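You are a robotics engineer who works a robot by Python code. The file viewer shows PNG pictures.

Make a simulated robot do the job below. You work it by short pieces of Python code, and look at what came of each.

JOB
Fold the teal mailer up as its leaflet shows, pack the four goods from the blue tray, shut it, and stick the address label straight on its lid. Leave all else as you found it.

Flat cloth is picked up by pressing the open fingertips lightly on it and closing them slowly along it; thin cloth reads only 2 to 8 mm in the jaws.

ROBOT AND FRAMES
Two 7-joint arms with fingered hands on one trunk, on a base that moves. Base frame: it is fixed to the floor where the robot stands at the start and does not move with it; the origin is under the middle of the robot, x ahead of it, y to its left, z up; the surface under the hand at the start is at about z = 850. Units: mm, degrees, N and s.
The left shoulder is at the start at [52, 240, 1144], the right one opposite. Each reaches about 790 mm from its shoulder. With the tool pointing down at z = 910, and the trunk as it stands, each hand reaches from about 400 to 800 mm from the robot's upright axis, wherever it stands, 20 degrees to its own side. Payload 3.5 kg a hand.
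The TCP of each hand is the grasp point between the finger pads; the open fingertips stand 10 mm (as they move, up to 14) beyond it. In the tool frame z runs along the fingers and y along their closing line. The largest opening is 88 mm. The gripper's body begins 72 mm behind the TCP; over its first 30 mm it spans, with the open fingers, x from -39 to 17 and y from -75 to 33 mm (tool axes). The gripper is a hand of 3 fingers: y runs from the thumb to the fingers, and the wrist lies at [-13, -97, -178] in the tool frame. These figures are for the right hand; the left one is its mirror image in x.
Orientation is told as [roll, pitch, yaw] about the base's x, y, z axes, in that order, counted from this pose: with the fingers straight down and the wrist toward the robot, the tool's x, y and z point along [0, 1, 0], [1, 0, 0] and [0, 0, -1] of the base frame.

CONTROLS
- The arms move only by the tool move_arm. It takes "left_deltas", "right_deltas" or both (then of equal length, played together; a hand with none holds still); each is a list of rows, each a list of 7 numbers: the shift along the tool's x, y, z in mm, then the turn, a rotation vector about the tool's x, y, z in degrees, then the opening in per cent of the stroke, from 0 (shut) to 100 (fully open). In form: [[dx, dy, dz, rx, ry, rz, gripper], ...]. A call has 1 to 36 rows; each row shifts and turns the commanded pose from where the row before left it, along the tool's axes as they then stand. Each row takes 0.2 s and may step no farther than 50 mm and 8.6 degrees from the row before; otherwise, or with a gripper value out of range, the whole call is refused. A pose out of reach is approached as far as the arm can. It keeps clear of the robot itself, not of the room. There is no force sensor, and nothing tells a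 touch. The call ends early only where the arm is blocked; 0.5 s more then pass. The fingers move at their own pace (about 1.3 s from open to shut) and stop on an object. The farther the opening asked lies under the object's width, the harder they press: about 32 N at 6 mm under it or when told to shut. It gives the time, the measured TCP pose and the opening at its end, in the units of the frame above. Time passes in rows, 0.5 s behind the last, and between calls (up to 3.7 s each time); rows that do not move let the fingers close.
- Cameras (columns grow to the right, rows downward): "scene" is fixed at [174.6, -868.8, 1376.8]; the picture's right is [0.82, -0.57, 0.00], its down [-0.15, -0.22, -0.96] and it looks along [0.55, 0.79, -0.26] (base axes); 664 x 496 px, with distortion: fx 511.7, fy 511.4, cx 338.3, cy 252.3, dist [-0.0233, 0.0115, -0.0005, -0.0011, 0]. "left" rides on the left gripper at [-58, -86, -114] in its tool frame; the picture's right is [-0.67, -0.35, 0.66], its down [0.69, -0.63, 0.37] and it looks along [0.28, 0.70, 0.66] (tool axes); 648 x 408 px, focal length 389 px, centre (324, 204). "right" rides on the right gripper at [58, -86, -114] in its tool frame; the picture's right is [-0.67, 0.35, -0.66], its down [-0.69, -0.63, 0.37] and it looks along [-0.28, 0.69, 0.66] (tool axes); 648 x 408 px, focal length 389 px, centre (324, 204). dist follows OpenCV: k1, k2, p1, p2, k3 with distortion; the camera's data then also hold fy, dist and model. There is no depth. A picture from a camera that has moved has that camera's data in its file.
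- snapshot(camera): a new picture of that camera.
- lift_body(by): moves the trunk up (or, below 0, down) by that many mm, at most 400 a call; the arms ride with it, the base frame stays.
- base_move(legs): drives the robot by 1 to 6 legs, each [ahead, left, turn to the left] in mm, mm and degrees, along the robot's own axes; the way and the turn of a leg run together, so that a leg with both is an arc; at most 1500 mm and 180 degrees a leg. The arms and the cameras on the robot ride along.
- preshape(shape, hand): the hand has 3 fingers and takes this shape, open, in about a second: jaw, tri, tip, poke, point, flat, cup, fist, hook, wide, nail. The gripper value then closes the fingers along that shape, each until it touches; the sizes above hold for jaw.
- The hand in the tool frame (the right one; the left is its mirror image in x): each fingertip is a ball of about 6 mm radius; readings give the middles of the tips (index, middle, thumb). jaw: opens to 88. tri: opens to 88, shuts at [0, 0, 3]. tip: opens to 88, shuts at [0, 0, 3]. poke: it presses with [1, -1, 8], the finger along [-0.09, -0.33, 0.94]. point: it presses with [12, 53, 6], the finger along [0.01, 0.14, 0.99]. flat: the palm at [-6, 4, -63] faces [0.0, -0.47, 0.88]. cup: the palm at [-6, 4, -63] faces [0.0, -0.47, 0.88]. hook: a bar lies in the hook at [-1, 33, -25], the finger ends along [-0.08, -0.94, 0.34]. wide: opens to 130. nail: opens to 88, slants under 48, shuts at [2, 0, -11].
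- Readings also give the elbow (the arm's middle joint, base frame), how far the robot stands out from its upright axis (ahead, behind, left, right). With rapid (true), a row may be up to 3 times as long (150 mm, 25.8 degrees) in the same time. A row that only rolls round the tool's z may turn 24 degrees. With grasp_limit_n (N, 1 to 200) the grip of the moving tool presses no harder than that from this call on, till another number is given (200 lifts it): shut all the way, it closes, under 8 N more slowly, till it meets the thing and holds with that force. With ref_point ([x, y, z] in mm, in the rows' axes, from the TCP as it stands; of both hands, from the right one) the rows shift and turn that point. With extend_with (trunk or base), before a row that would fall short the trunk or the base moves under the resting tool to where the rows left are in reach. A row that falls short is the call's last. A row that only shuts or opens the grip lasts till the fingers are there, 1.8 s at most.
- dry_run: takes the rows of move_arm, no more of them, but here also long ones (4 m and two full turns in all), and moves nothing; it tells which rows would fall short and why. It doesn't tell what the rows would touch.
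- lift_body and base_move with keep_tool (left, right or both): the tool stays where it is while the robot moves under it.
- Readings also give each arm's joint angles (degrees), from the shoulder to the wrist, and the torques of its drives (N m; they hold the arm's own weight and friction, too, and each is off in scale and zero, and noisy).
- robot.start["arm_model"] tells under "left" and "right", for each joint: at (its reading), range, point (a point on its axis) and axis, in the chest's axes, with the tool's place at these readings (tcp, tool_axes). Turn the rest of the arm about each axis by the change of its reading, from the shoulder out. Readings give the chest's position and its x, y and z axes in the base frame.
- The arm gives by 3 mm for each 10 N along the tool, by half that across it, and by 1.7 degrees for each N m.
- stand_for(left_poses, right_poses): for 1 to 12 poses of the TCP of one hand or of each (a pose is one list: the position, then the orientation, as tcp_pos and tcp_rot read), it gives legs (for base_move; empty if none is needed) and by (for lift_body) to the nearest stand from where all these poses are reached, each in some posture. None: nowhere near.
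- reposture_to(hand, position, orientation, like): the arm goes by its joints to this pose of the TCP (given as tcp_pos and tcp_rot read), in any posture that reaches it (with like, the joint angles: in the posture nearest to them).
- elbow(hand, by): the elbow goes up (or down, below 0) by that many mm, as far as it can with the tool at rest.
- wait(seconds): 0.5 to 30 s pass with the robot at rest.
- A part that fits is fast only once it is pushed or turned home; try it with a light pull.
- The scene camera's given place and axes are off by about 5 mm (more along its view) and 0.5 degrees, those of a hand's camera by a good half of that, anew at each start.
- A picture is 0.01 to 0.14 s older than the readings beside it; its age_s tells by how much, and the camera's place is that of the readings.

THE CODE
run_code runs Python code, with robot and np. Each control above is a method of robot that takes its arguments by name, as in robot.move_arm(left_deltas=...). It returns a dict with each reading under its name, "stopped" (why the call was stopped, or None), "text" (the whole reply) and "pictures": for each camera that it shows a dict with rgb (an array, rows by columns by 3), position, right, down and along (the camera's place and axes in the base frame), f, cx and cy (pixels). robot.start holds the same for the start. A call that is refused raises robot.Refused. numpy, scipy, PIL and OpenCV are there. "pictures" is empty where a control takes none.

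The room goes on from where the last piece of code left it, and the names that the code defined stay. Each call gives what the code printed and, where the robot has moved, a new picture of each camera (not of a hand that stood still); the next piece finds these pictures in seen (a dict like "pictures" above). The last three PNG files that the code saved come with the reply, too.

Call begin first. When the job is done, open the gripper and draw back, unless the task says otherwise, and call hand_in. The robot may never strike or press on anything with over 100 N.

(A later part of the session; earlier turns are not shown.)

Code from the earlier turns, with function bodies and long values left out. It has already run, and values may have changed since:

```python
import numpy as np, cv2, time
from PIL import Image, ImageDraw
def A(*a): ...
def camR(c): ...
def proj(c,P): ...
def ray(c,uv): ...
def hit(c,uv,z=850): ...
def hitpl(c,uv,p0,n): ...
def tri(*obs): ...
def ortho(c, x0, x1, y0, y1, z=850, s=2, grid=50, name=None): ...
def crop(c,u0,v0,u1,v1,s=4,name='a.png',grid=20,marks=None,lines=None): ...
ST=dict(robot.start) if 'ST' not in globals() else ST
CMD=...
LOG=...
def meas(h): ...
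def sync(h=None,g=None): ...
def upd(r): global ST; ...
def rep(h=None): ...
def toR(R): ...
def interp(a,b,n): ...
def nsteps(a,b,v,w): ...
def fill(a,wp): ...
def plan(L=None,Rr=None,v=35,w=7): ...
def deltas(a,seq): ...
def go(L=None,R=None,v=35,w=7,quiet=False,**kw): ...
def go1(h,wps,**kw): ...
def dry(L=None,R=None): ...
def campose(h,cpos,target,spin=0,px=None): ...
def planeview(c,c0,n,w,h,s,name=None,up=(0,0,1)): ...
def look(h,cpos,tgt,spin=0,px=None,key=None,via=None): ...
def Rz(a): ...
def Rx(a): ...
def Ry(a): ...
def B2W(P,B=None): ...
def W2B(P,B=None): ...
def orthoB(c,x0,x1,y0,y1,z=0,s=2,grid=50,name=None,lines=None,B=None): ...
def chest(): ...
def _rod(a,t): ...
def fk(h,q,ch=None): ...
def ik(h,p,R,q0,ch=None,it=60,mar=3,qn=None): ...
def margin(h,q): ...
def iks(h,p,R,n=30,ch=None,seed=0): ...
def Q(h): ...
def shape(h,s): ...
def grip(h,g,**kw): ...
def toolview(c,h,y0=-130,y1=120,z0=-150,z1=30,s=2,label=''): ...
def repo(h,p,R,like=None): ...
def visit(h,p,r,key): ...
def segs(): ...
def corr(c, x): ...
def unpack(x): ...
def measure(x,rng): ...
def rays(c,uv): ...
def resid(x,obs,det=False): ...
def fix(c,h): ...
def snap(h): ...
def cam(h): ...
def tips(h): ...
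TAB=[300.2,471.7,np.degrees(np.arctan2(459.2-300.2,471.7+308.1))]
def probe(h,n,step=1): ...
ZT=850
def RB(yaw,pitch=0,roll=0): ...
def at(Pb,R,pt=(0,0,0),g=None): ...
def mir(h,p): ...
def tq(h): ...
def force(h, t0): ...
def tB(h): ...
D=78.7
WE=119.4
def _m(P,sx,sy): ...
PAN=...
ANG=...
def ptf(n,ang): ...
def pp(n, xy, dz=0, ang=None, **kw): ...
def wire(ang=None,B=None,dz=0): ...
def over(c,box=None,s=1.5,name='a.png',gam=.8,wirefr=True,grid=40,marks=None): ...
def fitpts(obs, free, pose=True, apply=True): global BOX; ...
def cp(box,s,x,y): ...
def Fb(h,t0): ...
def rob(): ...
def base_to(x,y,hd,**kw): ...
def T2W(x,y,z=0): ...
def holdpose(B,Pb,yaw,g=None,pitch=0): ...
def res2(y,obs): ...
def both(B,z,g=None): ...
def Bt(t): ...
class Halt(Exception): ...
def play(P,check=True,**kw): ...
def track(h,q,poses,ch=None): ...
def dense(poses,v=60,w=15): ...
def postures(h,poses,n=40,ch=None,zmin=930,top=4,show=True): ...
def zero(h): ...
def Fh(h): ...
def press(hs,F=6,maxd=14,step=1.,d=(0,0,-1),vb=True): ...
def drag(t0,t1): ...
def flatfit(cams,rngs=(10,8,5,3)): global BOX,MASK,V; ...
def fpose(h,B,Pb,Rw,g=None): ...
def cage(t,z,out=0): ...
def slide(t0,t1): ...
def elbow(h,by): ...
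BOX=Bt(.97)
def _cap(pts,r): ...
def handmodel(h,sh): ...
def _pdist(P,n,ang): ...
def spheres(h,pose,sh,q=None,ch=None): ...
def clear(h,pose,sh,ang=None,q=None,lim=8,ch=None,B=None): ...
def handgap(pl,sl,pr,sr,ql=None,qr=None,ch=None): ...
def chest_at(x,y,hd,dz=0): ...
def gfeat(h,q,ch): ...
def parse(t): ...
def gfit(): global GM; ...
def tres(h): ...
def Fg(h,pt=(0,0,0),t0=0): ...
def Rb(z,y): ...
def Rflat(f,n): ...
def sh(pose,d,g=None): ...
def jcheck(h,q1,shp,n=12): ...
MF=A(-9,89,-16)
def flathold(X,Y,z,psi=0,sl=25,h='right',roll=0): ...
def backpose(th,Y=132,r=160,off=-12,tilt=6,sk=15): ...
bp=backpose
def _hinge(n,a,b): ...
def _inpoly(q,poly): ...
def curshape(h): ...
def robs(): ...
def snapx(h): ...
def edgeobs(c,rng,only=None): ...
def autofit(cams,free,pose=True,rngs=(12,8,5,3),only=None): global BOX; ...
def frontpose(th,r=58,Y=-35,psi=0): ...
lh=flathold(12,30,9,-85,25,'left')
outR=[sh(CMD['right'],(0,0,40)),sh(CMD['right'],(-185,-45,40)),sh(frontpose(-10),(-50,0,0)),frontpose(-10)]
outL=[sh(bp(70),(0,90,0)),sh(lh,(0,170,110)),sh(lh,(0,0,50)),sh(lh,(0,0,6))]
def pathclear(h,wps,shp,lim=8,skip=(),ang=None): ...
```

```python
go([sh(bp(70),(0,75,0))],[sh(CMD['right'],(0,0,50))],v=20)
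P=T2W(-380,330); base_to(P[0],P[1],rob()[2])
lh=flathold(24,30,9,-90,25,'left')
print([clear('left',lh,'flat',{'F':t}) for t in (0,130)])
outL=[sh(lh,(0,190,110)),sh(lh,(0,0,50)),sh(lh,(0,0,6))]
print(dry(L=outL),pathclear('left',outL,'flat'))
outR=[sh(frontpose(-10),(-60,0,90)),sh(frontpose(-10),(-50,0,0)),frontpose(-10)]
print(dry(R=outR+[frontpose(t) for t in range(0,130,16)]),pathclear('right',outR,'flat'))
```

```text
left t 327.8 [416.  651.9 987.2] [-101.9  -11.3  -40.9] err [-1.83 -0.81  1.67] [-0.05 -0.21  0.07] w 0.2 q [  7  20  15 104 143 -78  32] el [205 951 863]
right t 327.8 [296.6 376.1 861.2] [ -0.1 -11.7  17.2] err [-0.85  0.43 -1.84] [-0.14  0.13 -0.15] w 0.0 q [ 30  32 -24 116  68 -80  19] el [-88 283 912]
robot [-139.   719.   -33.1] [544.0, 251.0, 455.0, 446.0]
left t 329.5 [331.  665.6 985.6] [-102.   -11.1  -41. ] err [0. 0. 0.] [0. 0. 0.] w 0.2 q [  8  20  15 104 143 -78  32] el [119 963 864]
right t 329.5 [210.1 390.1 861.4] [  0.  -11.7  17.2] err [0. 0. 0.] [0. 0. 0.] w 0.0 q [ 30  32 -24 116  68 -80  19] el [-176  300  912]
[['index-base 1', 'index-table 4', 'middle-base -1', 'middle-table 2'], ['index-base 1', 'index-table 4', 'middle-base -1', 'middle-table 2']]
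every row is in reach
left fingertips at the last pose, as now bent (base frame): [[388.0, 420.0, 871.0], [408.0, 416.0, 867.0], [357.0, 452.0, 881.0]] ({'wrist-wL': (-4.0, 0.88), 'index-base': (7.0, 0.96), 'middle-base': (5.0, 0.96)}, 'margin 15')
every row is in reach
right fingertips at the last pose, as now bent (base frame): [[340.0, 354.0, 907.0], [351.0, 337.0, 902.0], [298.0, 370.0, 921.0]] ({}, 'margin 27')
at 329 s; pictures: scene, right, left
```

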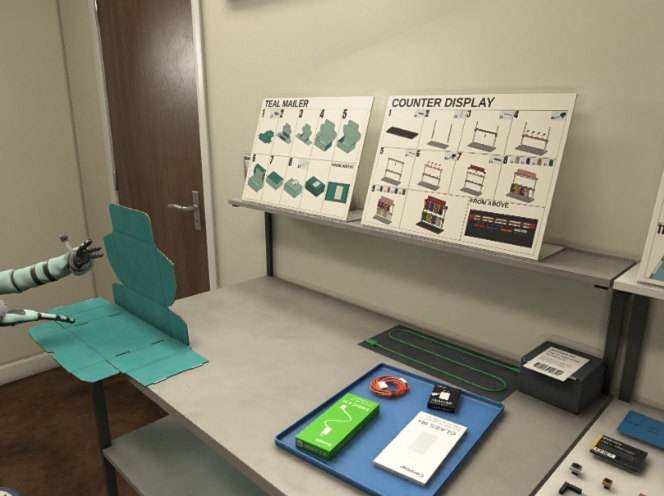

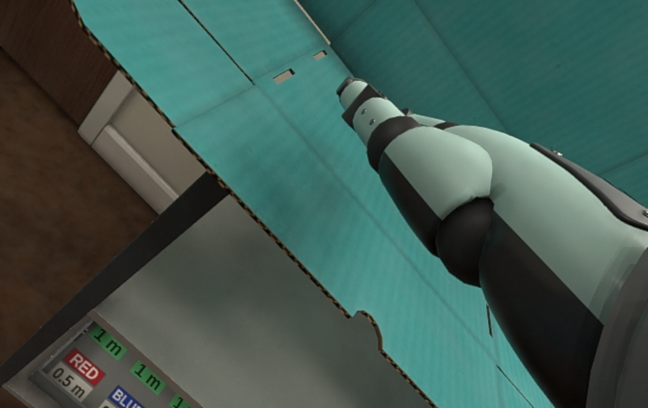

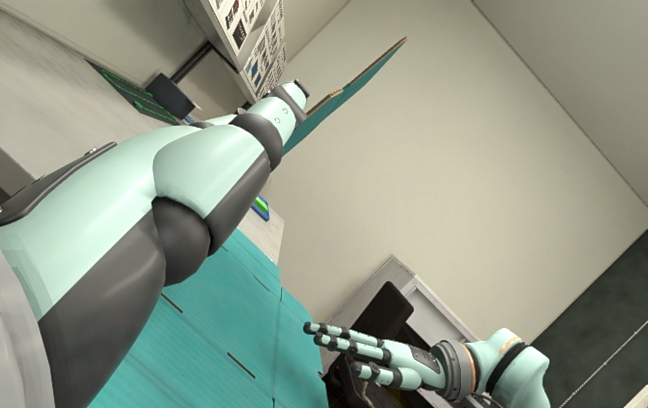

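```python
autofit([snapx('scene'),snapx('left'),snapx('right')],['B','lid','F'],rngs=(15,10,6,3)); print(W2B([*BOX[:2],ZT],TAB))
lh=flathold(20,45,9,-90,25,'left')
outL=[sh(lh,(-5,180,100)),sh(lh,(-5,20,35)),sh(lh,(0,0,6))]
print(pathclear('left',outL,'flat'))
outR=[sh(frontpose(-10),(-60,0,90)),sh(frontpose(-10),(-50,0,0)),frontpose(-10)]
go(R=outR[:1]); go(L=outL[:1]); go(L=outL[1:],v=20); press('left',6,maxd=22,step=1.5)
go(R=outR[1:],v=20)
```

```text
fit [384.6 379.   12. ] {'B': (91.8, 0), 'lid': (3.2, 0), 'F': (-0.2, 28)} n [148, 45, 27] med 0.34
[  64.17 -107.64    0.  ]
({'index-base': (7.0, 0.96), 'middle-base': (5.0, 0.96)}, 'margin 12')
right t 331.5 [142.7 301.5 854. ] [  0.1 -40.1  11.8] err [-0.21  0.33 -0.61] [ 0.12 -0.21 -0.12] w 0.0 q [  4  37  -6 114  93 -39 -36] el [-316  332  900]
left t 335.3 [325.  682.8 925.3] [ -0.2 -11.8 -77.6] err [-1.33  0.43  0.26] [0.03 0.21 0.38] w 0.2 q [ 13  39   6 133  92 -98  20] el [ 188 1017  913]
left t 338.5 [367.9 508.7 834.1] [  0.  -11.8 -77.8] err [-0.69  1.37  3.06] [0.07 0.01 0.22] w 0.2 q [ 31  17 -12 100  63 -82   5] el [198 863 890]
press left F [-0.54  0.88  6.4 ] cmd [ 11.   128.81 -33.96] tips [[1.6, 55.4, 9.2], [20.3, 46.5, 7.3], [-22.0, 93.8, 18.9]] 
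right t 346.2 [202.5 314.8 764.7] [  0.1 -40.1  11.7] err [0.89 1.17 0.09] [ 0.12 -0.21 -0.22] w 0.0 q [ 11  24 -12  93  99 -38 -59] el [-249  366  867]
at 346 s; pictures: scene, right, left
```

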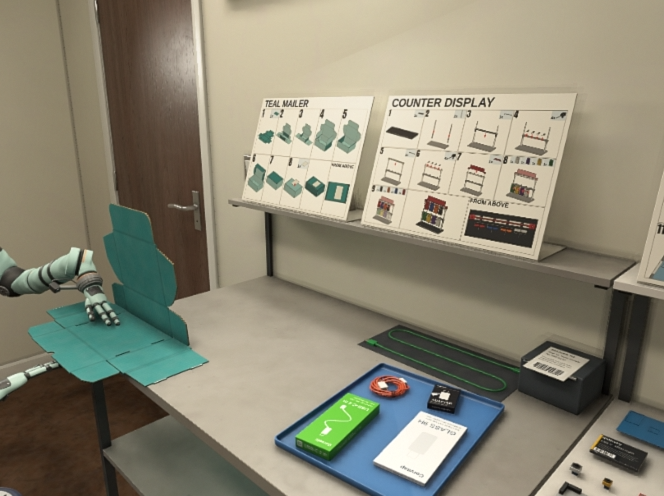

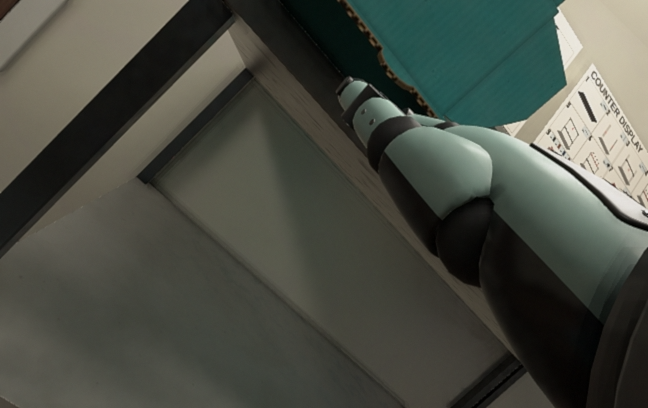

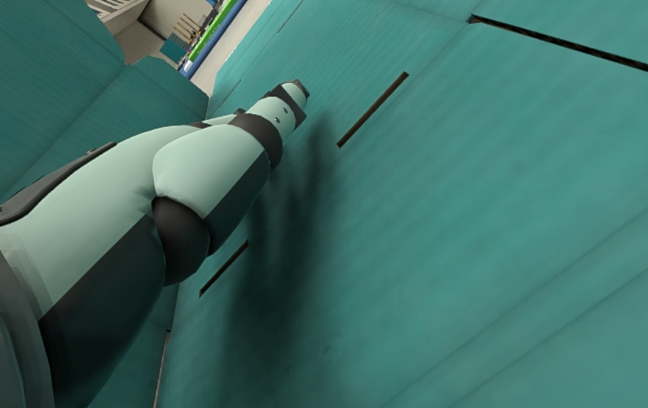

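```python
go(R=[frontpose(t) for t in list(range(0,121,10))+[122]],v=8); print(Fh('left'))
ANG['F']=120; autofit([snapx('scene'),snapx('right')],['F','B','lid'])
go(R=[frontpose(t) for t in (110,100,90,80,70,60)],v=10,quiet=True)
ANG['F']=85; cs=snapx('scene'); autofit([cs,snapx('right'),snapx('left')],['F','B','lid'],rngs=(15,10,6,3)); over(cs,(0,190,240,400),s=3,name='a.png');
```

```text
right t 352.1 [253.6 325.  876.9] [-0.2 -9.5 12.2] err [0.26 0.39 2.2 ] [-0.11 -0.44  0.18] w 0.0 q [ 40  34 -24 102  72 -79  18] el [-139  269  943]
[4.09 0.16 9.99]
fit [399.7 381.1  20.1] {'F': (103.2, 14), 'B': (87.5, 0), 'lid': (1.8, 0)} n [139, 10] med 0.20
fit [400.5 380.4  20.7] {'F': (84.0, 9), 'B': (88.3, 0), 'lid': (0.7, 0)} n [133, 17, 33] med 0.34
at 355 s; pictures: scene, right, a.png
```

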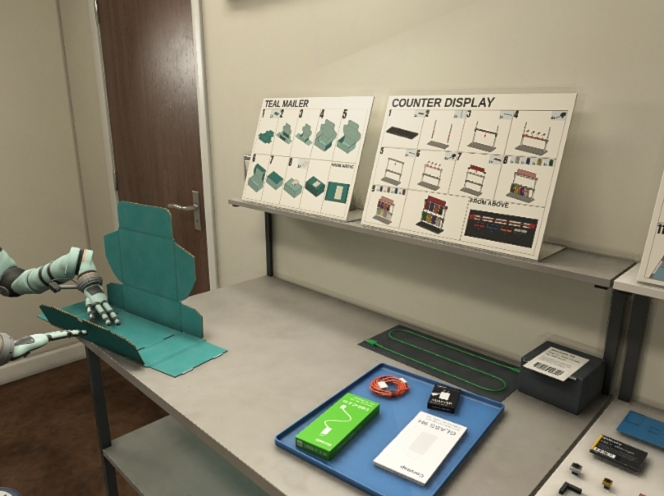

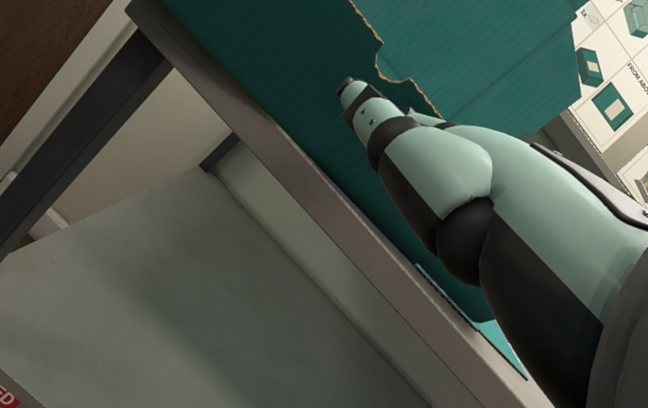

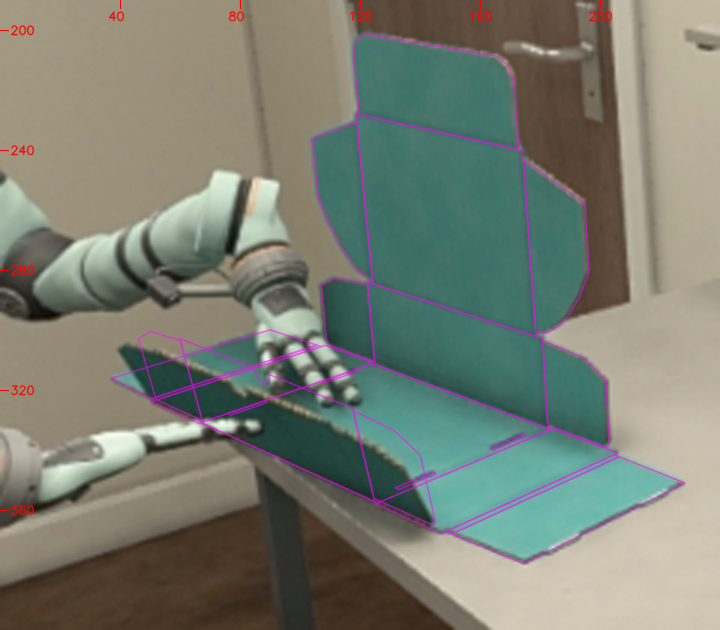

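```python
go(L=[sh(CMD['left'],(-12,10,25))],v=10,quiet=True)
ANG['F']=62; ANG['B']=93; cs=snapx('scene'); autofit([cs,snapx('right'),snapx('left')],['F','B','lid'],rngs=(15,10,6,3)); print(W2B([*BOX[:2],ZT],TAB))
lh=flathold(18,38,9,-88,27,'left')
print(pathclear('left',[sh(lh,(0,0,6))],'flat'),clear('left',lh,'flat',{'F':128}))
go(L=[sh(lh,(0,0,4))],v=15); press('left',11,maxd=22,step=1.5)
def frontpose(th,r=66,Y=36,psi=0):
    P=pp('F',(-D-r,Y),-7.5,F=th); return flathold(*P,psi=psi,sl=np.interp(th,[0,40,130],[-3,8,35]))
print([(clear('right',frontpose(t),'flat',{'F':t}),handgap(lh,'flat',frontpose(t),'flat')) for t in (50,90,128)])
print(dry(R=[frontpose(t) for t in (45,60,90,128)]))
```

```text
fit [388.  387.4  22. ] {'F': (67.5, 16), 'B': (88.1, 0), 'lid': (0.8, 0)} n [147, 18, 25] med 0.25
[  69.2  -100.12    0.  ]
({'index-base': (8.0, 0.67), 'middle-base': (5.0, 0.67)}, 'margin 35') ['index-base 2', 'index-table 4', 'middle-base -1', 'middle-table 2']
left t 356.5 [346.  505.1 832.5] [  0.   -9.7 -65.8] err [-1.71  1.76  0.52] [0.16 0.07 0.21] w 0.2 q [ 28  12 -14 106  48 -88  22] el [169 851 872]
press left F [ 0.11  2.58 13.47] cmd [  6.04 122.57 -34.52] tips [[-2.8, 48.0, 6.4], [16.4, 38.2, 6.2], [-28.0, 82.1, 19.7]] 
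[(['middle-F 0'], (95, 'thumb', 'middle')), (['middle-F -0'], (70, 'thumb', 'index')), (['middle-F -1'], (40, 'thumb', 'index'))]
every row is in reach
right fingertips at the last pose, as now bent (base frame): [[319.0, 419.0, 912.0], [334.0, 405.0, 909.0], [278.0, 428.0, 931.0]]
at 363 s; pictures: scene, left
```

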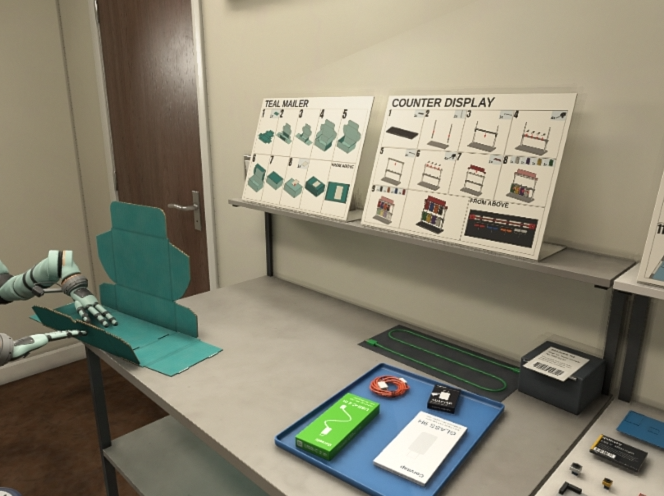

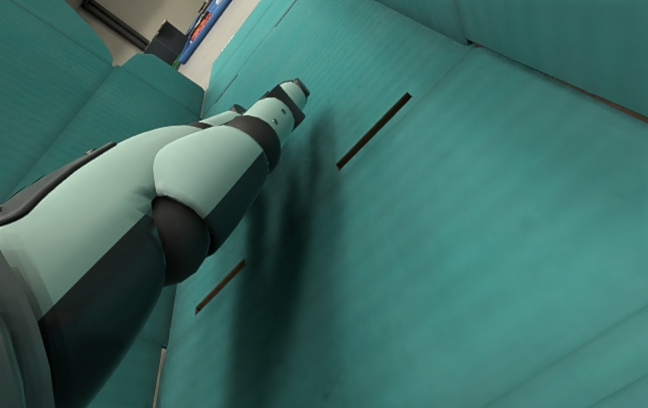

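```python
go(R=[sh(CMD['right'],(-20,0,0)),sh(frontpose(55),(-15,0,0))],v=15,quiet=True)
go(R=[frontpose(t) for t in list(range(60,121,10))+[126]],v=7); print(Fh('left'))
ANG['F']=122; autofit([snapx('scene'),snapx('right')],['F','B','lid'])
go(R=[frontpose(t) for t in (110,100,90,80,70)],v=10,quiet=True)
ANG['F']=85; cs=snapx('scene'); autofit([cs,snapx('right'),snapx('left')],['F','B','lid'],rngs=(15,10,6,3)); over(cs,(0,190,240,400),s=3,name='a.png');
```

```text
right t 369.5 [246.2 379.6 889.9] [ 0.2 -3.2 21.6] err [-0.72  0.63  1.44] [ 0.23 -0.05 -0.38] w 0.0 q [ 46  33 -30 105  80 -89  22] el [-111  270  958]
[ 0.93  2.29 15.85]
fit [386.9 387.9  21.9] {'F': (122.8, 10), 'B': (86.4, 0), 'lid': (2.7, 0)} n [138, 12] med 0.33
fit [387.7 388.4  21.9] {'F': (72.7, 13), 'B': (87.2, 0), 'lid': (1.9, 0)} n [144, 23, 30] med 0.38
at 372 s; pictures: scene, right, a.png
```

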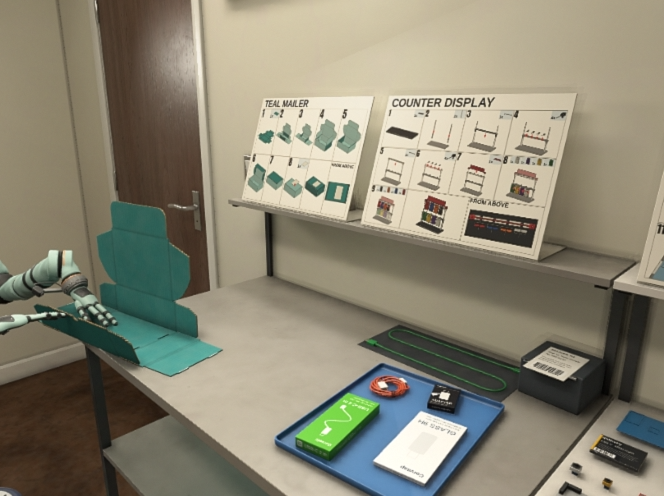

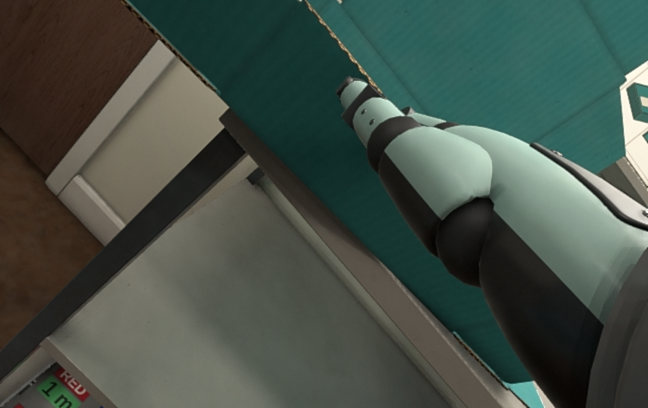

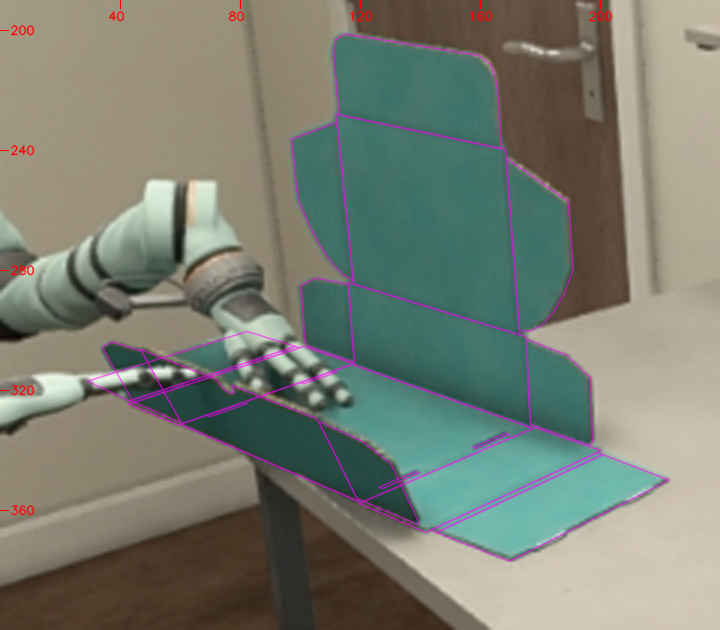

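```python
go(R=[frontpose(45)],v=10,quiet=True)
autofit([snapx('scene'),snapx('right'),snapx('left')],['F','B','lid'],rngs=(15,10,6,3))
def frontpose(th,r=66,Y=36,psi=0):
    P=pp('F',(-D-r,Y),-7.5,F=th); return flathold(*P,psi=psi,sl=np.interp(th,[0,40,130,160],[-3,8,35,45]))
for X,psi,roll in ((30,-90,0),(35,-85,0),(32,-88,25),(32,-88,40),(32,-88,-30)):
    lh=flathold(X,45,9,psi,25,'left',roll=roll)
    print(X,psi,roll,[c for c in clear('left',lh,'flat',{'F':150}) if 'table' not in c],handgap(lh,'flat',frontpose(150),'flat'))
```

```text
fit [385.1 387.2  22. ] {'F': (74.3, 8), 'B': (84.8, 0), 'lid': (4.3, 0)} n [122, 22, 35] med 0.36
30 -90 0 ['thumb-F 1', 'thumb-feL -2', 'index-base 1', 'middle-base -1'] (36, 'thumb', 'index')
35 -85 0 ['thumb-F -1', 'thumb-feL -5', 'index-base 1', 'middle-base -1'] (32, 'thumb', 'index')
32 -88 25 ['thumb-base -6', 'thumb-sL 0', 'index-base -6', 'middle-base -1'] (47, 'index', 'middle')
32 -88 40 ['thumb-base -8', 'thumb-sL -8', 'index-base -7', 'middle-base -1'] (52, 'index', 'middle')
32 -88 -30 ['thumb-F 0', 'thumb-feL 2', 'middle-base -1'] (19, 'thumb', 'index')
at 373 s; pictures: scene, right
```

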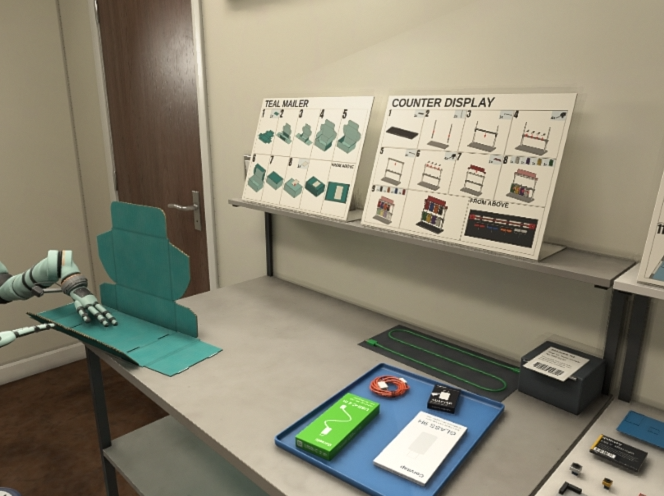

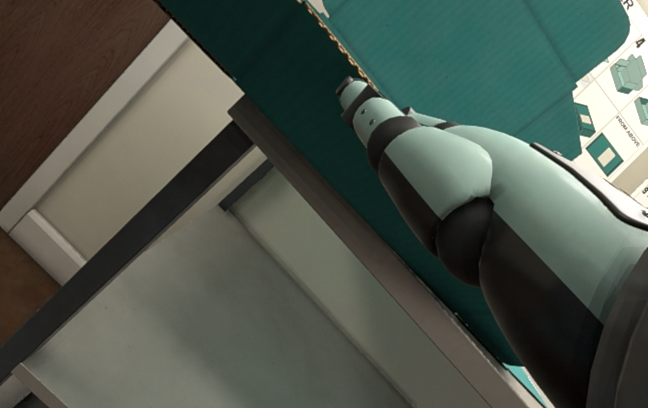

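```python
BOX=[387.7,388.4,21.9]; ANG.update(B=87.5,lid=1.5,F=47)
autofit([snapx('scene'),snapx('right'),snapx('left')],['F'],pose=False,rngs=(15,10,6,3))
ims=[over(snapx('scene'),(0,280,160,390),s=4,name=None)]
go(R=[frontpose(30),frontpose(15)],v=10,quiet=True)
cs=snapx('scene'); ims.append(over(cs,(0,280,160,390),s=4,name=None)); Image.fromarray(np.hstack(ims)).save('a.png')
```

```text
fit [387.7 388.4  21.9] {'F': (53.9, 15)} n [139, 24, 35] med 0.35
at 375 s; pictures: scene, right, a.png
```

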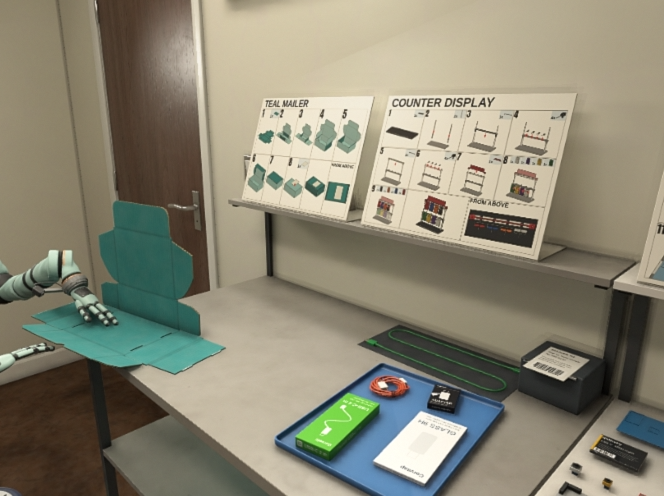

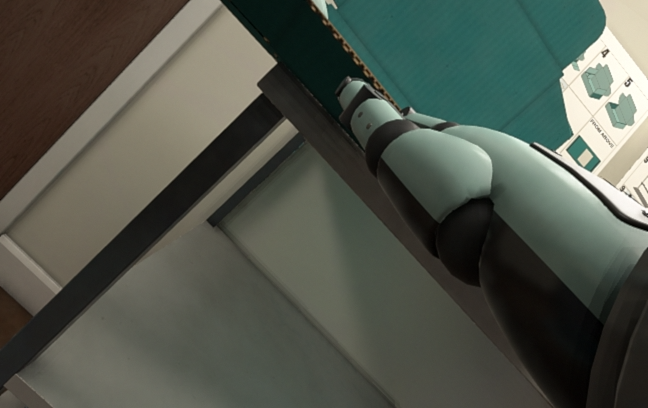

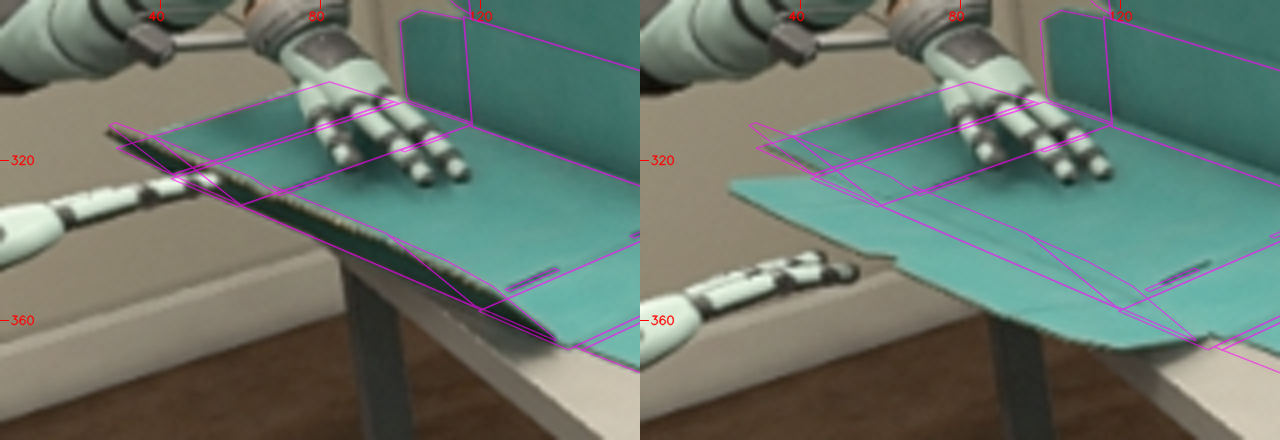

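```python
print(ST['right_fingertips'],tB('right'),tres('right'),Fg('right',MF))
for t in LOG[-14:]:
    d=parse(t); print(d['time'],d['right_fingertips'],d['right_joint torques'])
ANG['F']=22; cr=snapx('right'); autofit([snapx('scene'),cr,snapx('left')],['F','B','lid'],rngs=(15,10,6,3))
over(cr,(280,20,480,200),s=4,name='a.png',gam=.6,wirefr=False); over(snapx('scene'),(0,315,100,375),s=9,name='b.png',wirefr=False);
```

```text
[[9.9, 81.1, -20.4], [-9.5, 84.8, -12.1], [34.1, 47.1, -40.1]] [[-153.58   54.43   11.37]
 [-145.66   35.05    6.84]
 [-192.7    78.57    7.25]] [ 0.25 -0.05 -0.17  0.21 -0.06 -0.07  0.04] [-0.8  -0.11  0.28]
358.1 [[9.9, 81.1, -20.4], [-8.8, 89.1, -16.1], [34.1, 47.1, -40.1]] [11.01, 3.94, 4.36, 4.67, 0.25, 0.36, -0.01]
358.6 [[9.9, 81.1, -20.4], [-8.8, 89.1, -16.1], [34.1, 47.1, -40.1]] [10.9, 3.84, 4.24, 4.75, 0.24, 0.35, -0.01]
359.1 [[9.9, 81.1, -20.4], [-8.8, 89.1, -16.1], [34.1, 47.1, -40.1]] [11.02, 3.81, 4.33, 4.57, 0.25, 0.36, -0.02]
359.5 [[9.9, 81.1, -20.4], [-8.8, 89.1, -16.1], [34.1, 47.1, -40.1]] [11.13, 3.84, 4.33, 4.71, 0.23, 0.36, -0.04]
360.2 [[9.9, 81.1, -20.4], [-8.8, 89.1, -16.1], [34.1, 47.1, -40.1]] [11.04, 3.85, 4.27, 4.67, 0.24, 0.35, -0.02]
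360.9 [[9.9, 81.1, -20.4], [-8.8, 89.1, -16.1], [34.1, 47.1, -40.1]] [11.59, 3.48, 4.35, 4.54, 0.25, 0.35, -0.05]
361.6 [[9.9, 81.1, -20.4], [-8.8, 89.1, -16.1], [34.1, 47.1, -40.1]] [11.01, 4.1, 4.28, 4.88, 0.24, 0.36, 0.01]
362.3 [[9.9, 81.1, -20.4], [-8.8, 89.1, -16.1], [34.1, 47.1, -40.1]] [11.46, 3.51, 4.32, 4.5, 0.24, 0.35, -0.05]
363.0 [[9.9, 81.1, -20.4], [-8.8, 89.1, -16.1], [34.1, 47.1, -40.1]] [11.3, 3.65, 4.3, 4.73, 0.23, 0.36, 0.01]
365.8 [[9.9, 81.1, -20.4], [-8.8, 89.1, -16.1], [34.1, 47.1, -40.1]] [7.97, 3.4, 4.34, 4.83, 0.16, 0.37, 0.0]
369.5 [[9.9, 81.1, -20.4], [-9.6, 85.8, -13.0], [34.1, 47.1, -40.1]] [14.19, 1.18, 4.93, 3.88, 0.13, 0.75, -0.04]
372.0 [[9.9, 81.1, -20.4], [-9.8, 92.6, -22.1], [34.1, 47.1, -40.1]] [7.49, 3.96, 2.73, 2.62, -0.06, -0.43, -0.1]
373.5 [[9.9, 81.1, -20.4], [-9.0, 92.3, -19.7], [34.1, 47.1, -40.1]] [4.0, 3.34, 0.36, 1.09, -0.45, -1.15, -0.1]
375.2 [[9.9, 81.1, -20.4], [-9.5, 84.8, -12.1], [34.1, 47.1, -40.1]] [7.61, 3.17, 3.21, 5.46, 0.22, 0.23, 0.01]
fit [393.3 392.2  22.6] {'F': (17.8, 16), 'B': (85.7, 0), 'lid': (3.1, 0)} n [143, 9, 33] med 0.31
at 375 s; pictures: a.png, b.png
```

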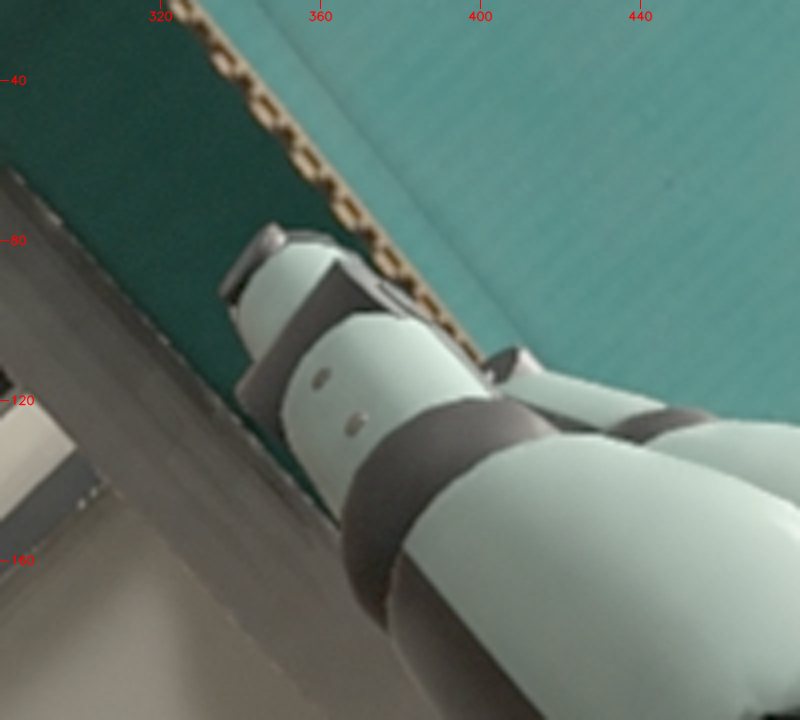

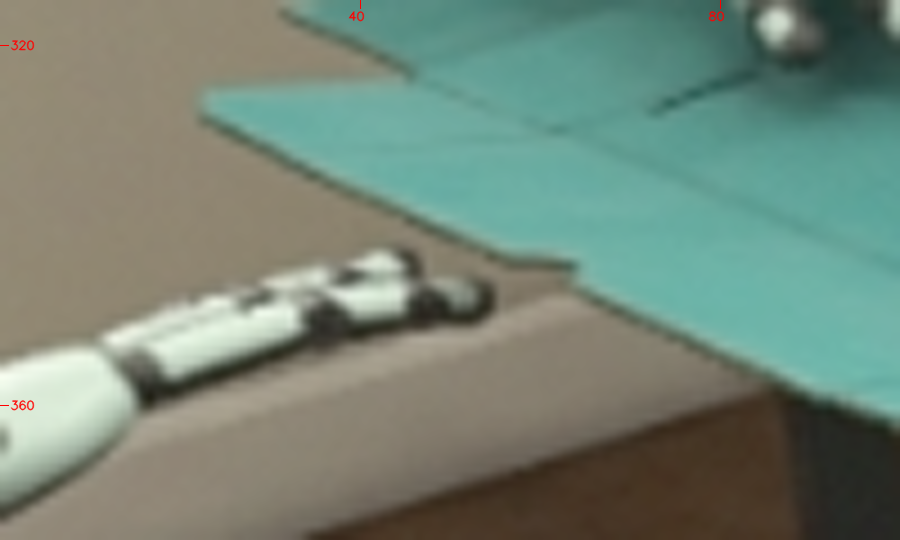

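```python
print(clear('left',meas('left'),'flat',{'F':128}),tB('left'))
def frontpose(th,r=57,Y=36,psi=0,off=-7.5):
    P=pp('F',(-D-r,Y),off,F=th); return flathold(*P,psi=psi,sl=np.interp(th,[0,40,130,160],[-3,8,35,45]))
go(R=[frontpose(8)],v=8,quiet=True)
go(R=[frontpose(t) for t in list(range(20,121,10))+[127]],v=7); print(Fh('left'),Fg('right',MF),ST['right_fingertips'])
ANG['F']=122; autofit([snapx('scene'),snapx('right')],['F','B','lid'])
go(R=[frontpose(t,r=52) for t in (110,95,80)]+[frontpose(80,r=52,off=-35)],v=10,quiet=True); print(Fg('right',MF),ST['right_fingertips'])
ANG['F']=85; cs=snapx('scene'); autofit([cs,snapx('right'),snapx('left')],['F','B','lid'],rngs=(15,10,6,3)); over(cs,(0,190,240,400),s=3,name='a.png');
```

```text
['index-base -2', 'index-table 1', 'middle-base -4', 'middle-table -1'] [[ -6.97  46.35   8.66]
 [ 11.95  38.35   5.56]
 [-32.5   80.89  21.5 ]]
right t 382.0 [247.3 379.3 883.1] [-0.3 -3.3 22.4] err [-0.85 -1.3   1.95] [-0.07 -0.6  -0.18] w 0.0 q [ 46  33 -30 104  80 -87  21] el [-110  269  957]
[ 4.86  0.22 14.21] [-2.26 -0.35  0.93] [[9.9, 81.1, -20.4], [-8.5, 88.6, -14.9], [34.1, 47.1, -40.1]]
fit [394.  391.6  22.5] {'F': (121.8, 15), 'B': (86.7, 0), 'lid': (2.3, 0)} n [146, 13] med 0.06
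[ 0.45 -0.25  0.  ] [[9.9, 81.1, -20.4], [-9.1, 89.4, -15.8], [34.1, 47.1, -40.1]]
fit [394.5 391.   22.6] {'F': (78.4, 17), 'B': (87.5, 0), 'lid': (1.3, 0)} n [147, 8, 28] med 0.33
at 384 s; pictures: scene, right, a.png
```

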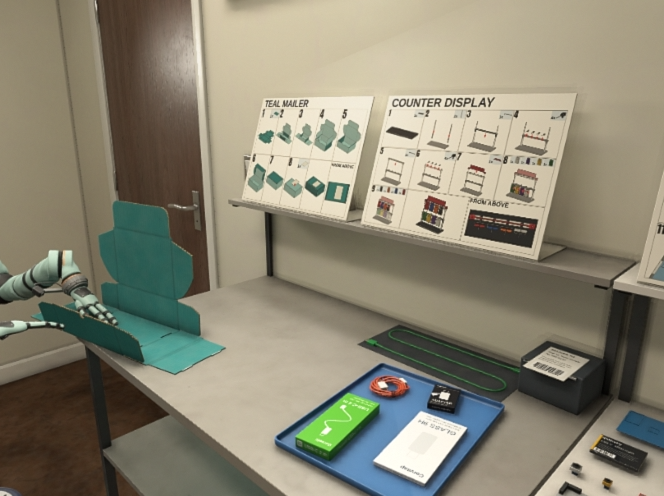

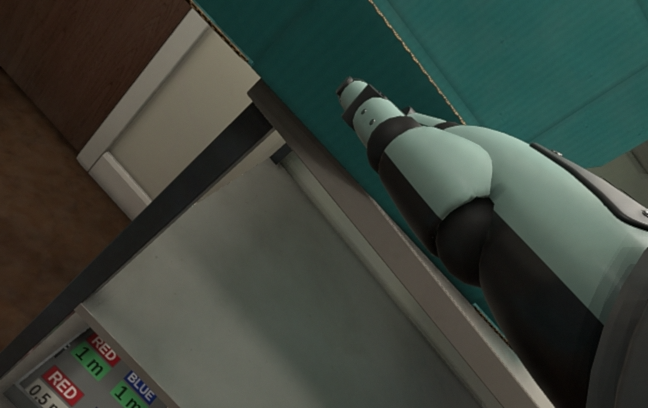

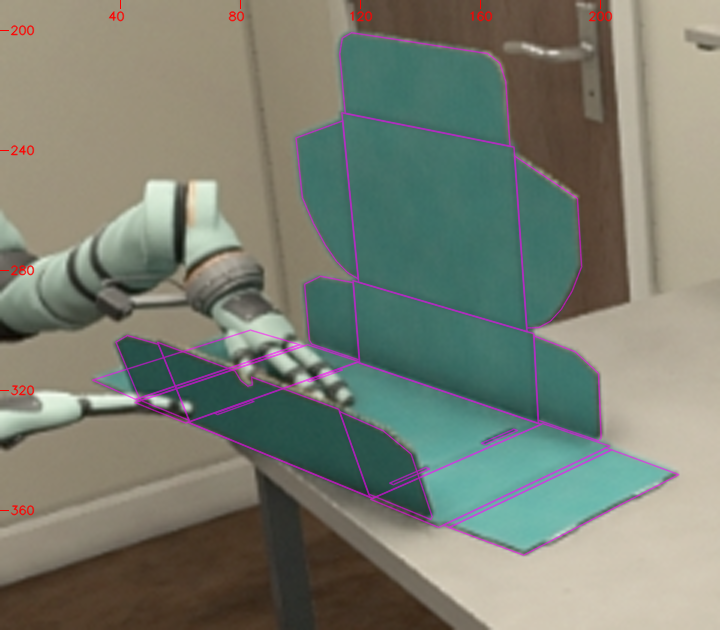

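```python
go(L=[sh(CMD['left'],(0,0,22))],v=5,quiet=True)
autofit([snapx('scene'),snapx('right'),snapx('left')],['F','B','lid'],rngs=(8,5,3))
lh=flathold(29,42,9,-90,25,'left'); print(clear('left',lh,'flat',{'F':141}),pathclear('left',[sh(lh,(0,0,10))],'flat'))
go(L=[sh(lh,(0,0,10)),sh(lh,(0,0,3))],v=8,quiet=True); press('left',10,maxd=22,step=1.5)
go(R=[frontpose(70)]+[frontpose(t) for t in list(range(80,141,10))+[143]],v=7); print(Fh('left'),Fg('right',MF),ST['right_fingertips'])
ANG['F']=138; autofit([snapx('scene'),snapx('right')],['F','B','lid'])
go(R=[frontpose(t,r=52) for t in (125,110,95,85)]+[frontpose(85,r=52,off=-40)],v=10,quiet=True); print(Fg('right',MF),ST['right_fingertips'])
ANG['F']=88; cs=snapx('scene'); autofit([cs,snapx('right'),snapx('left')],['F','B','lid'],rngs=(15,10,6,3))
```

```text
fit [389.6 393.2  22.4] {'F': (78.0, 17), 'B': (86.7, 0), 'lid': (2.0, 0)} n [142, 11, 27] med 0.32
['index-base 1', 'index-table 4', 'middle-base -1', 'middle-table 2'] ({}, 'margin 35')
press left F [-0.65  2.11 10.72] cmd [ 20.   125.81 -35.46] tips [[9.5, 51.2, 7.0], [28.4, 43.1, 5.9], [-14.4, 87.9, 19.5]] 
right t 396.0 [253.1 385.  881.9] [-0.1  1.6 22.4] err [-1.65 -1.24  2.37] [ 0.24 -0.84 -0.02] w 0.0 q [ 50  32 -34 101  82 -92  25] el [-88 266 972]
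[ 1.09 -0.43 10.22] [-4.92 -0.01  2.96] [[9.9, 81.1, -20.4], [-8.8, 89.8, -16.2], [34.1, 47.1, -40.1]]
fit [390.4 393.8  22.7] {'F': (132.3, 16), 'B': (86.2, 0), 'lid': (2.4, 0)} n [142, 11] med 0.31
[ 1.31 -0.16 -0.54] [[9.9, 81.1, -20.4], [-8.4, 88.8, -16.6], [34.1, 47.1, -40.1]]
fit [390.9 393.6  22.7] {'F': (90.1, 18), 'B': (87.0, 0), 'lid': (1.6, 0)} n [140, 14, 34] med 0.33
at 399 s; pictures: scene, right, left
```

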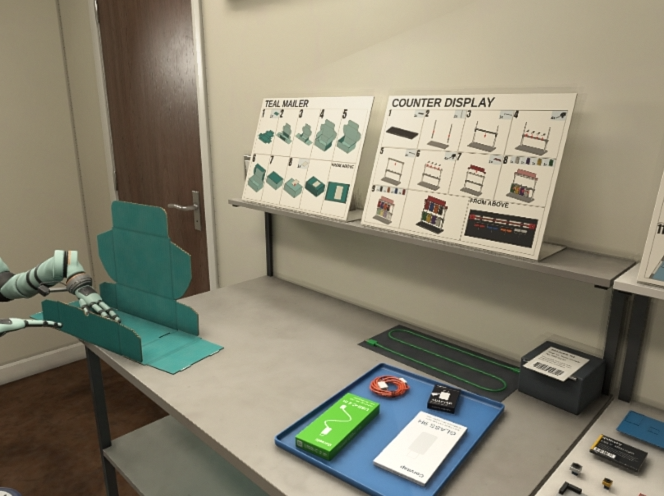

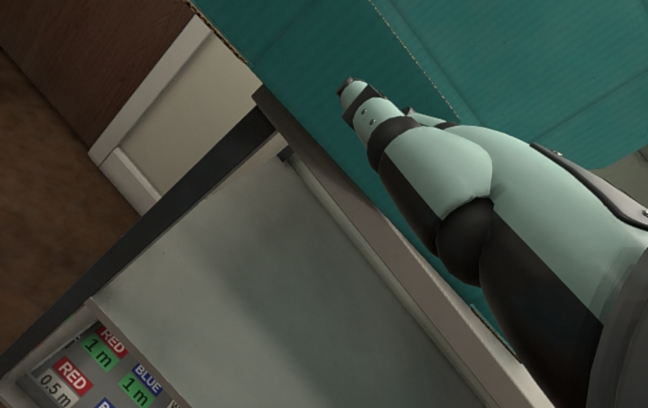

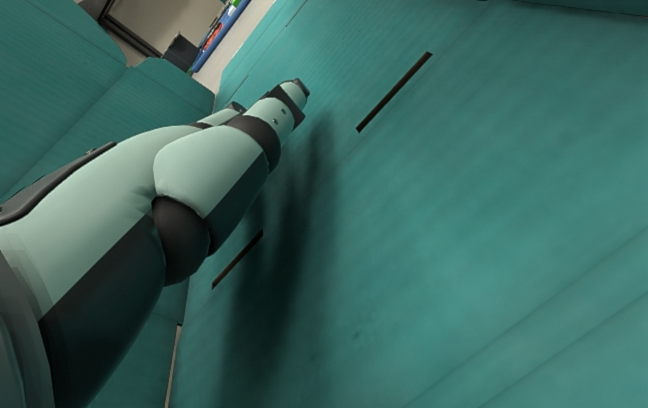

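```python
PT=A(11,55,-1)
def earpose(n,ph,r=55,z=36,off=-7.5,pitch=-20,yaw=None):
    s=1 if n[2]=='L' else -1; sx=-1 if n[0]=='f' else 1; h='left' if s>0 else 'right'
    P=pp(n,(sx*(D+z),s*(WE+r)),off,**{n:ph})
    if yaw is None: yaw=np.interp(ph,[0,90,130],[50,80,90]) if sx<0 else np.interp(ph,[0,90,130],[115,90,80])
    return at(P,RB(-s*yaw,pitch),mir(h,PT))
hold=at((0,15,10),RB(-5),g=90)
for n in ('feL','beL'):
    for ph in (-10,0,45,90,125):
        a={n:max(ph,0)}; 
        if n=='beL': a['feL']=82
        print(n,ph,clear('left',earpose(n,ph),'point',a),[c for c in clear('right',hold,90,a) if 'base' not in c and 'table' not in c],handgap(earpose(n,ph),'point',hold,90))
    postures('left',[earpose(n,p) for p in (0,45,90,125)],n=20,top=1,zmin=880)
postures('right',[hold],n=15,top=1); print(Q('left'),Q('right'))
```

```text
feL -10 [] [] (98, 'index', 'cam')
feL 0 ['index-feL 0'] [] (99, 'index', 'cam')
feL 45 ['index-feL 0'] [] (97, 'index', 'cam')
feL 90 ['index-feL 0'] [] (83, 'index', 'cam')
feL 125 ['index-feL 0'] [] (62, 'index', 'thumb')
left -6 [  22.   15.  -55.  132.  102.  127. -169.] m 3 [141. 877. 861.] -> [  97.   55. -118.  120.  159.   50.  -76.] [ 348.  860. 1196.]
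beL -10 [] [] (150, 'index', 'index')
beL 0 ['index-beL 0'] [] (149, 'index', 'index')
beL 45 ['index-beL 0'] [] (130, 'index', 'index')
beL 90 ['index-beL 0'] [] (93, 'index', 'index')
beL 125 ['index-beL 0'] [] (60, 'index', 'index')
left 25 [ 24.  46.  -8.  97. 108. -72. -27.] m 25 [242. 996. 951.] -> [ 24.  27. -18. 116.  43. -73.  33.] [197. 922. 891.]
right 23 [ 66.  13. -36.  62.  71. -75.  12.] m 36 [  12.  340. 1006.] -> [ 66.  13. -36.  62.  71. -75.  12.] [  12.  340. 1006.]
[ 24.9  14.6 -13.1 105.   49.1 -78.3  13.5] [ 25.6  39.2 -19.8 114.8  79.8 -70.9   2.9]
at 399 s; pictures: none, as the robot has not moved
```

```python
def earpose(n,ph,r=55,z=36,off=-7.5,pitch=-20,yaw=None):
    s=1 if n[2]=='L' else -1; sx=-1 if n[0]=='f' else 1; h='left' if s>0 else 'right'
    P=pp(n,(sx*(D+z),s*(WE+r)),off,**{n:ph})
    if yaw is None: yaw=np.interp(ph,[0,90,130],[70,85,90]) if sx<0 else np.interp(ph,[0,90,130],[115,90,80])
    return at(P,RB(-s*yaw,pitch),mir(h,PT))
print([clear('left',earpose('feL',p),'point',{'feL':p}) for p in (0,20,45)])
go(L=[sh(CMD['left'],(0,0,22))],v=5,quiet=True)
wl=[sh(CMD['left'],(-10,110,40)),sh(earpose('feL',-15),(30,60,110))]
print(pathclear('left',wl,'flat')); go(L=wl)
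go(R=[sh(CMD['right'],(-30,0,110))],quiet=True); shape('right','jaw'); shape('left','point')
autofit([snapx('scene'),snapx('right'),snapx('left')],['F','B','lid'],rngs=(8,5,3))
hold=at((0,15,10),RB(-5),g=90); wr=[sh(hold,(-90,0,130),90),sh(hold,(-10,0,105)),sh(hold,(0,0,6))]
print(pathclear('right',wr,90)); print(dry(R=wr))
```

```text
[['index-feL 0'], ['index-feL 0'], ['index-feL 0']]
({}, 'no track')
Traceback (most recent call last):
  File "code67", line 10, in <module>
    print(pathclear('left',wl,'flat')); go(L=wl)
                                        ~~^^^^^^
  File "code30", line 11, in play
    if not t.startswith('every'): raise Halt('dry run: '+t[:400])
                                  ^^^^^^^^^^^^^^^^^^^^^^^^^^^^^^^
Halt: dry run: left hand would fall short: row 7, 8, 9 (row 7: joint 4 at its end (1 is at the shoulder); short by 29.0 mm and 4.0 degrees; the last pose is in reach with the trunk moved by 100.0 mm; with extend_with the robot looks for a place from which the rows are in reach)
left fingertips at the last pose, as now bent (base frame): [[249.0, 568.0, 1025.0], [265.0, 576.0, 1014.0], [206.0, 579.0, 1032.0]]
at 400 s; pictures: scene, left
```

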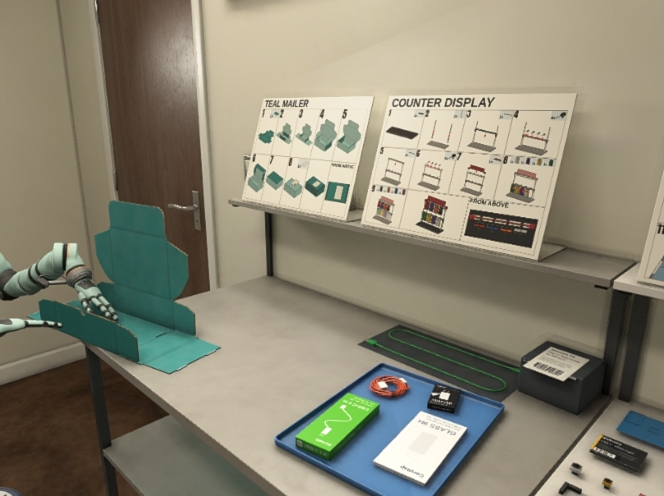

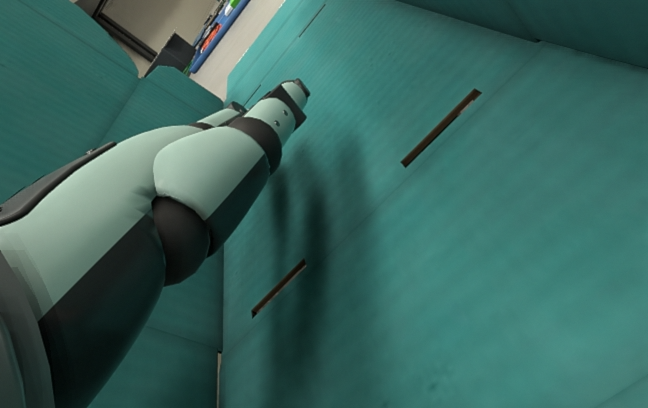

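```python
wl=[sh(CMD['left'],(-15,70,30)),sh(CMD['left'],(-25,130,75))]
print(pathclear('left',wl,'flat')); go(L=wl)
go(R=[sh(CMD['right'],(-30,0,110))],quiet=True); shape('right','jaw'); shape('left','point')
autofit([snapx('scene'),snapx('right'),snapx('left')],['F','B','lid'],rngs=(8,5,3))
QN=A(45,42,-35,100,70,-80,35)
def score(h,poses,ch):
    q=QN.copy(); m=99
    for p in poses:
        q,e,pts=ik(h,p[0],toR(p[1]),q,ch,it=30,qn=QN)
        if e>1.5: return -50-min(e,200)/10
        m=min(m,margin(h,q),(q[3]-20)/1.2,(pts[3,2]-860)/2+10,abs(q[5])+5)
    return m
def stands(L,R,grid=None,top=5):
    out=[]; low=np.vstack([B2W(pp(n,PAN[n][3])) for n in PAN])
    grid=grid or [(x,y,hd) for x in (-480,-400,-320) for y in range(-700,401,100) for hd in (-45,-25,0,25)]
    for tx,ty,hd in grid:
        P=T2W(tx,ty)
        if np.linalg.norm(low[:,:2]-P[:2],axis=1).min()<230: continue
        ch=chest_at(P[0],P[1],TAB[2]+hd); a=score('left',L,ch) if L else 99
        if a<0: continue
        b=score('right',R,ch) if R else 99; out.append((round(min(a,b)),round(a),round(b),tx,ty,hd))
    out.sort(reverse=True); print(out[:top]); return out
t0=time.time()
hold=at((0,15,10),RB(-5),g=90); holdL=at((0,-15,10),RB(5),g=90)
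LE=[sh(earpose('feL',0),(0,0,80))]+[earpose(n,p) for n in ('feL','beL') for p in (0,125)]
RE=[sh(earpose('feR',0),(0,0,80))]+[earpose(n,p) for n in ('feR','beR') for p in (0,125)]
stands(LE,[hold,sh(hold,(0,0,110))]); stands([holdL,sh(holdL,(0,0,110))],RE); print(time.time()-t0)
```

```text
({}, 'margin 5')
left t 402.0 [285.5 628.4 913.3] [  0.3 -11.7 -67.5] err [-1.41  0.96  1.76] [ 0.27 -0.21  0.14] w 80.7 q [  15   24   -6  140   70 -108   36] el [159 946 873]
fit [384.8 401.   22.7] {'F': (92.2, 28), 'B': (86.5, 0), 'lid': (2.0, 0)} n [167, 62, 59] med 0.47
[(24, 24, 49, -400, 400, -25), (17, 17, 41, -320, 400, -25), (15, 15, 40, -480, 300, -25), (10, 14, 10, -320, 300, 0), (9, 9, 18, -400, 400, -45)]
[(7, 28, 7, -320, -500, 25), (5, 5, 9, -400, -200, 25), (-1, 33, -1, -400, -300, 25), (-7, 3, -7, -400, -100, 25), (-50, 49, -50, -320, -700, 25)]
12.616002321243286
at 405 s; pictures: scene, right, left
```

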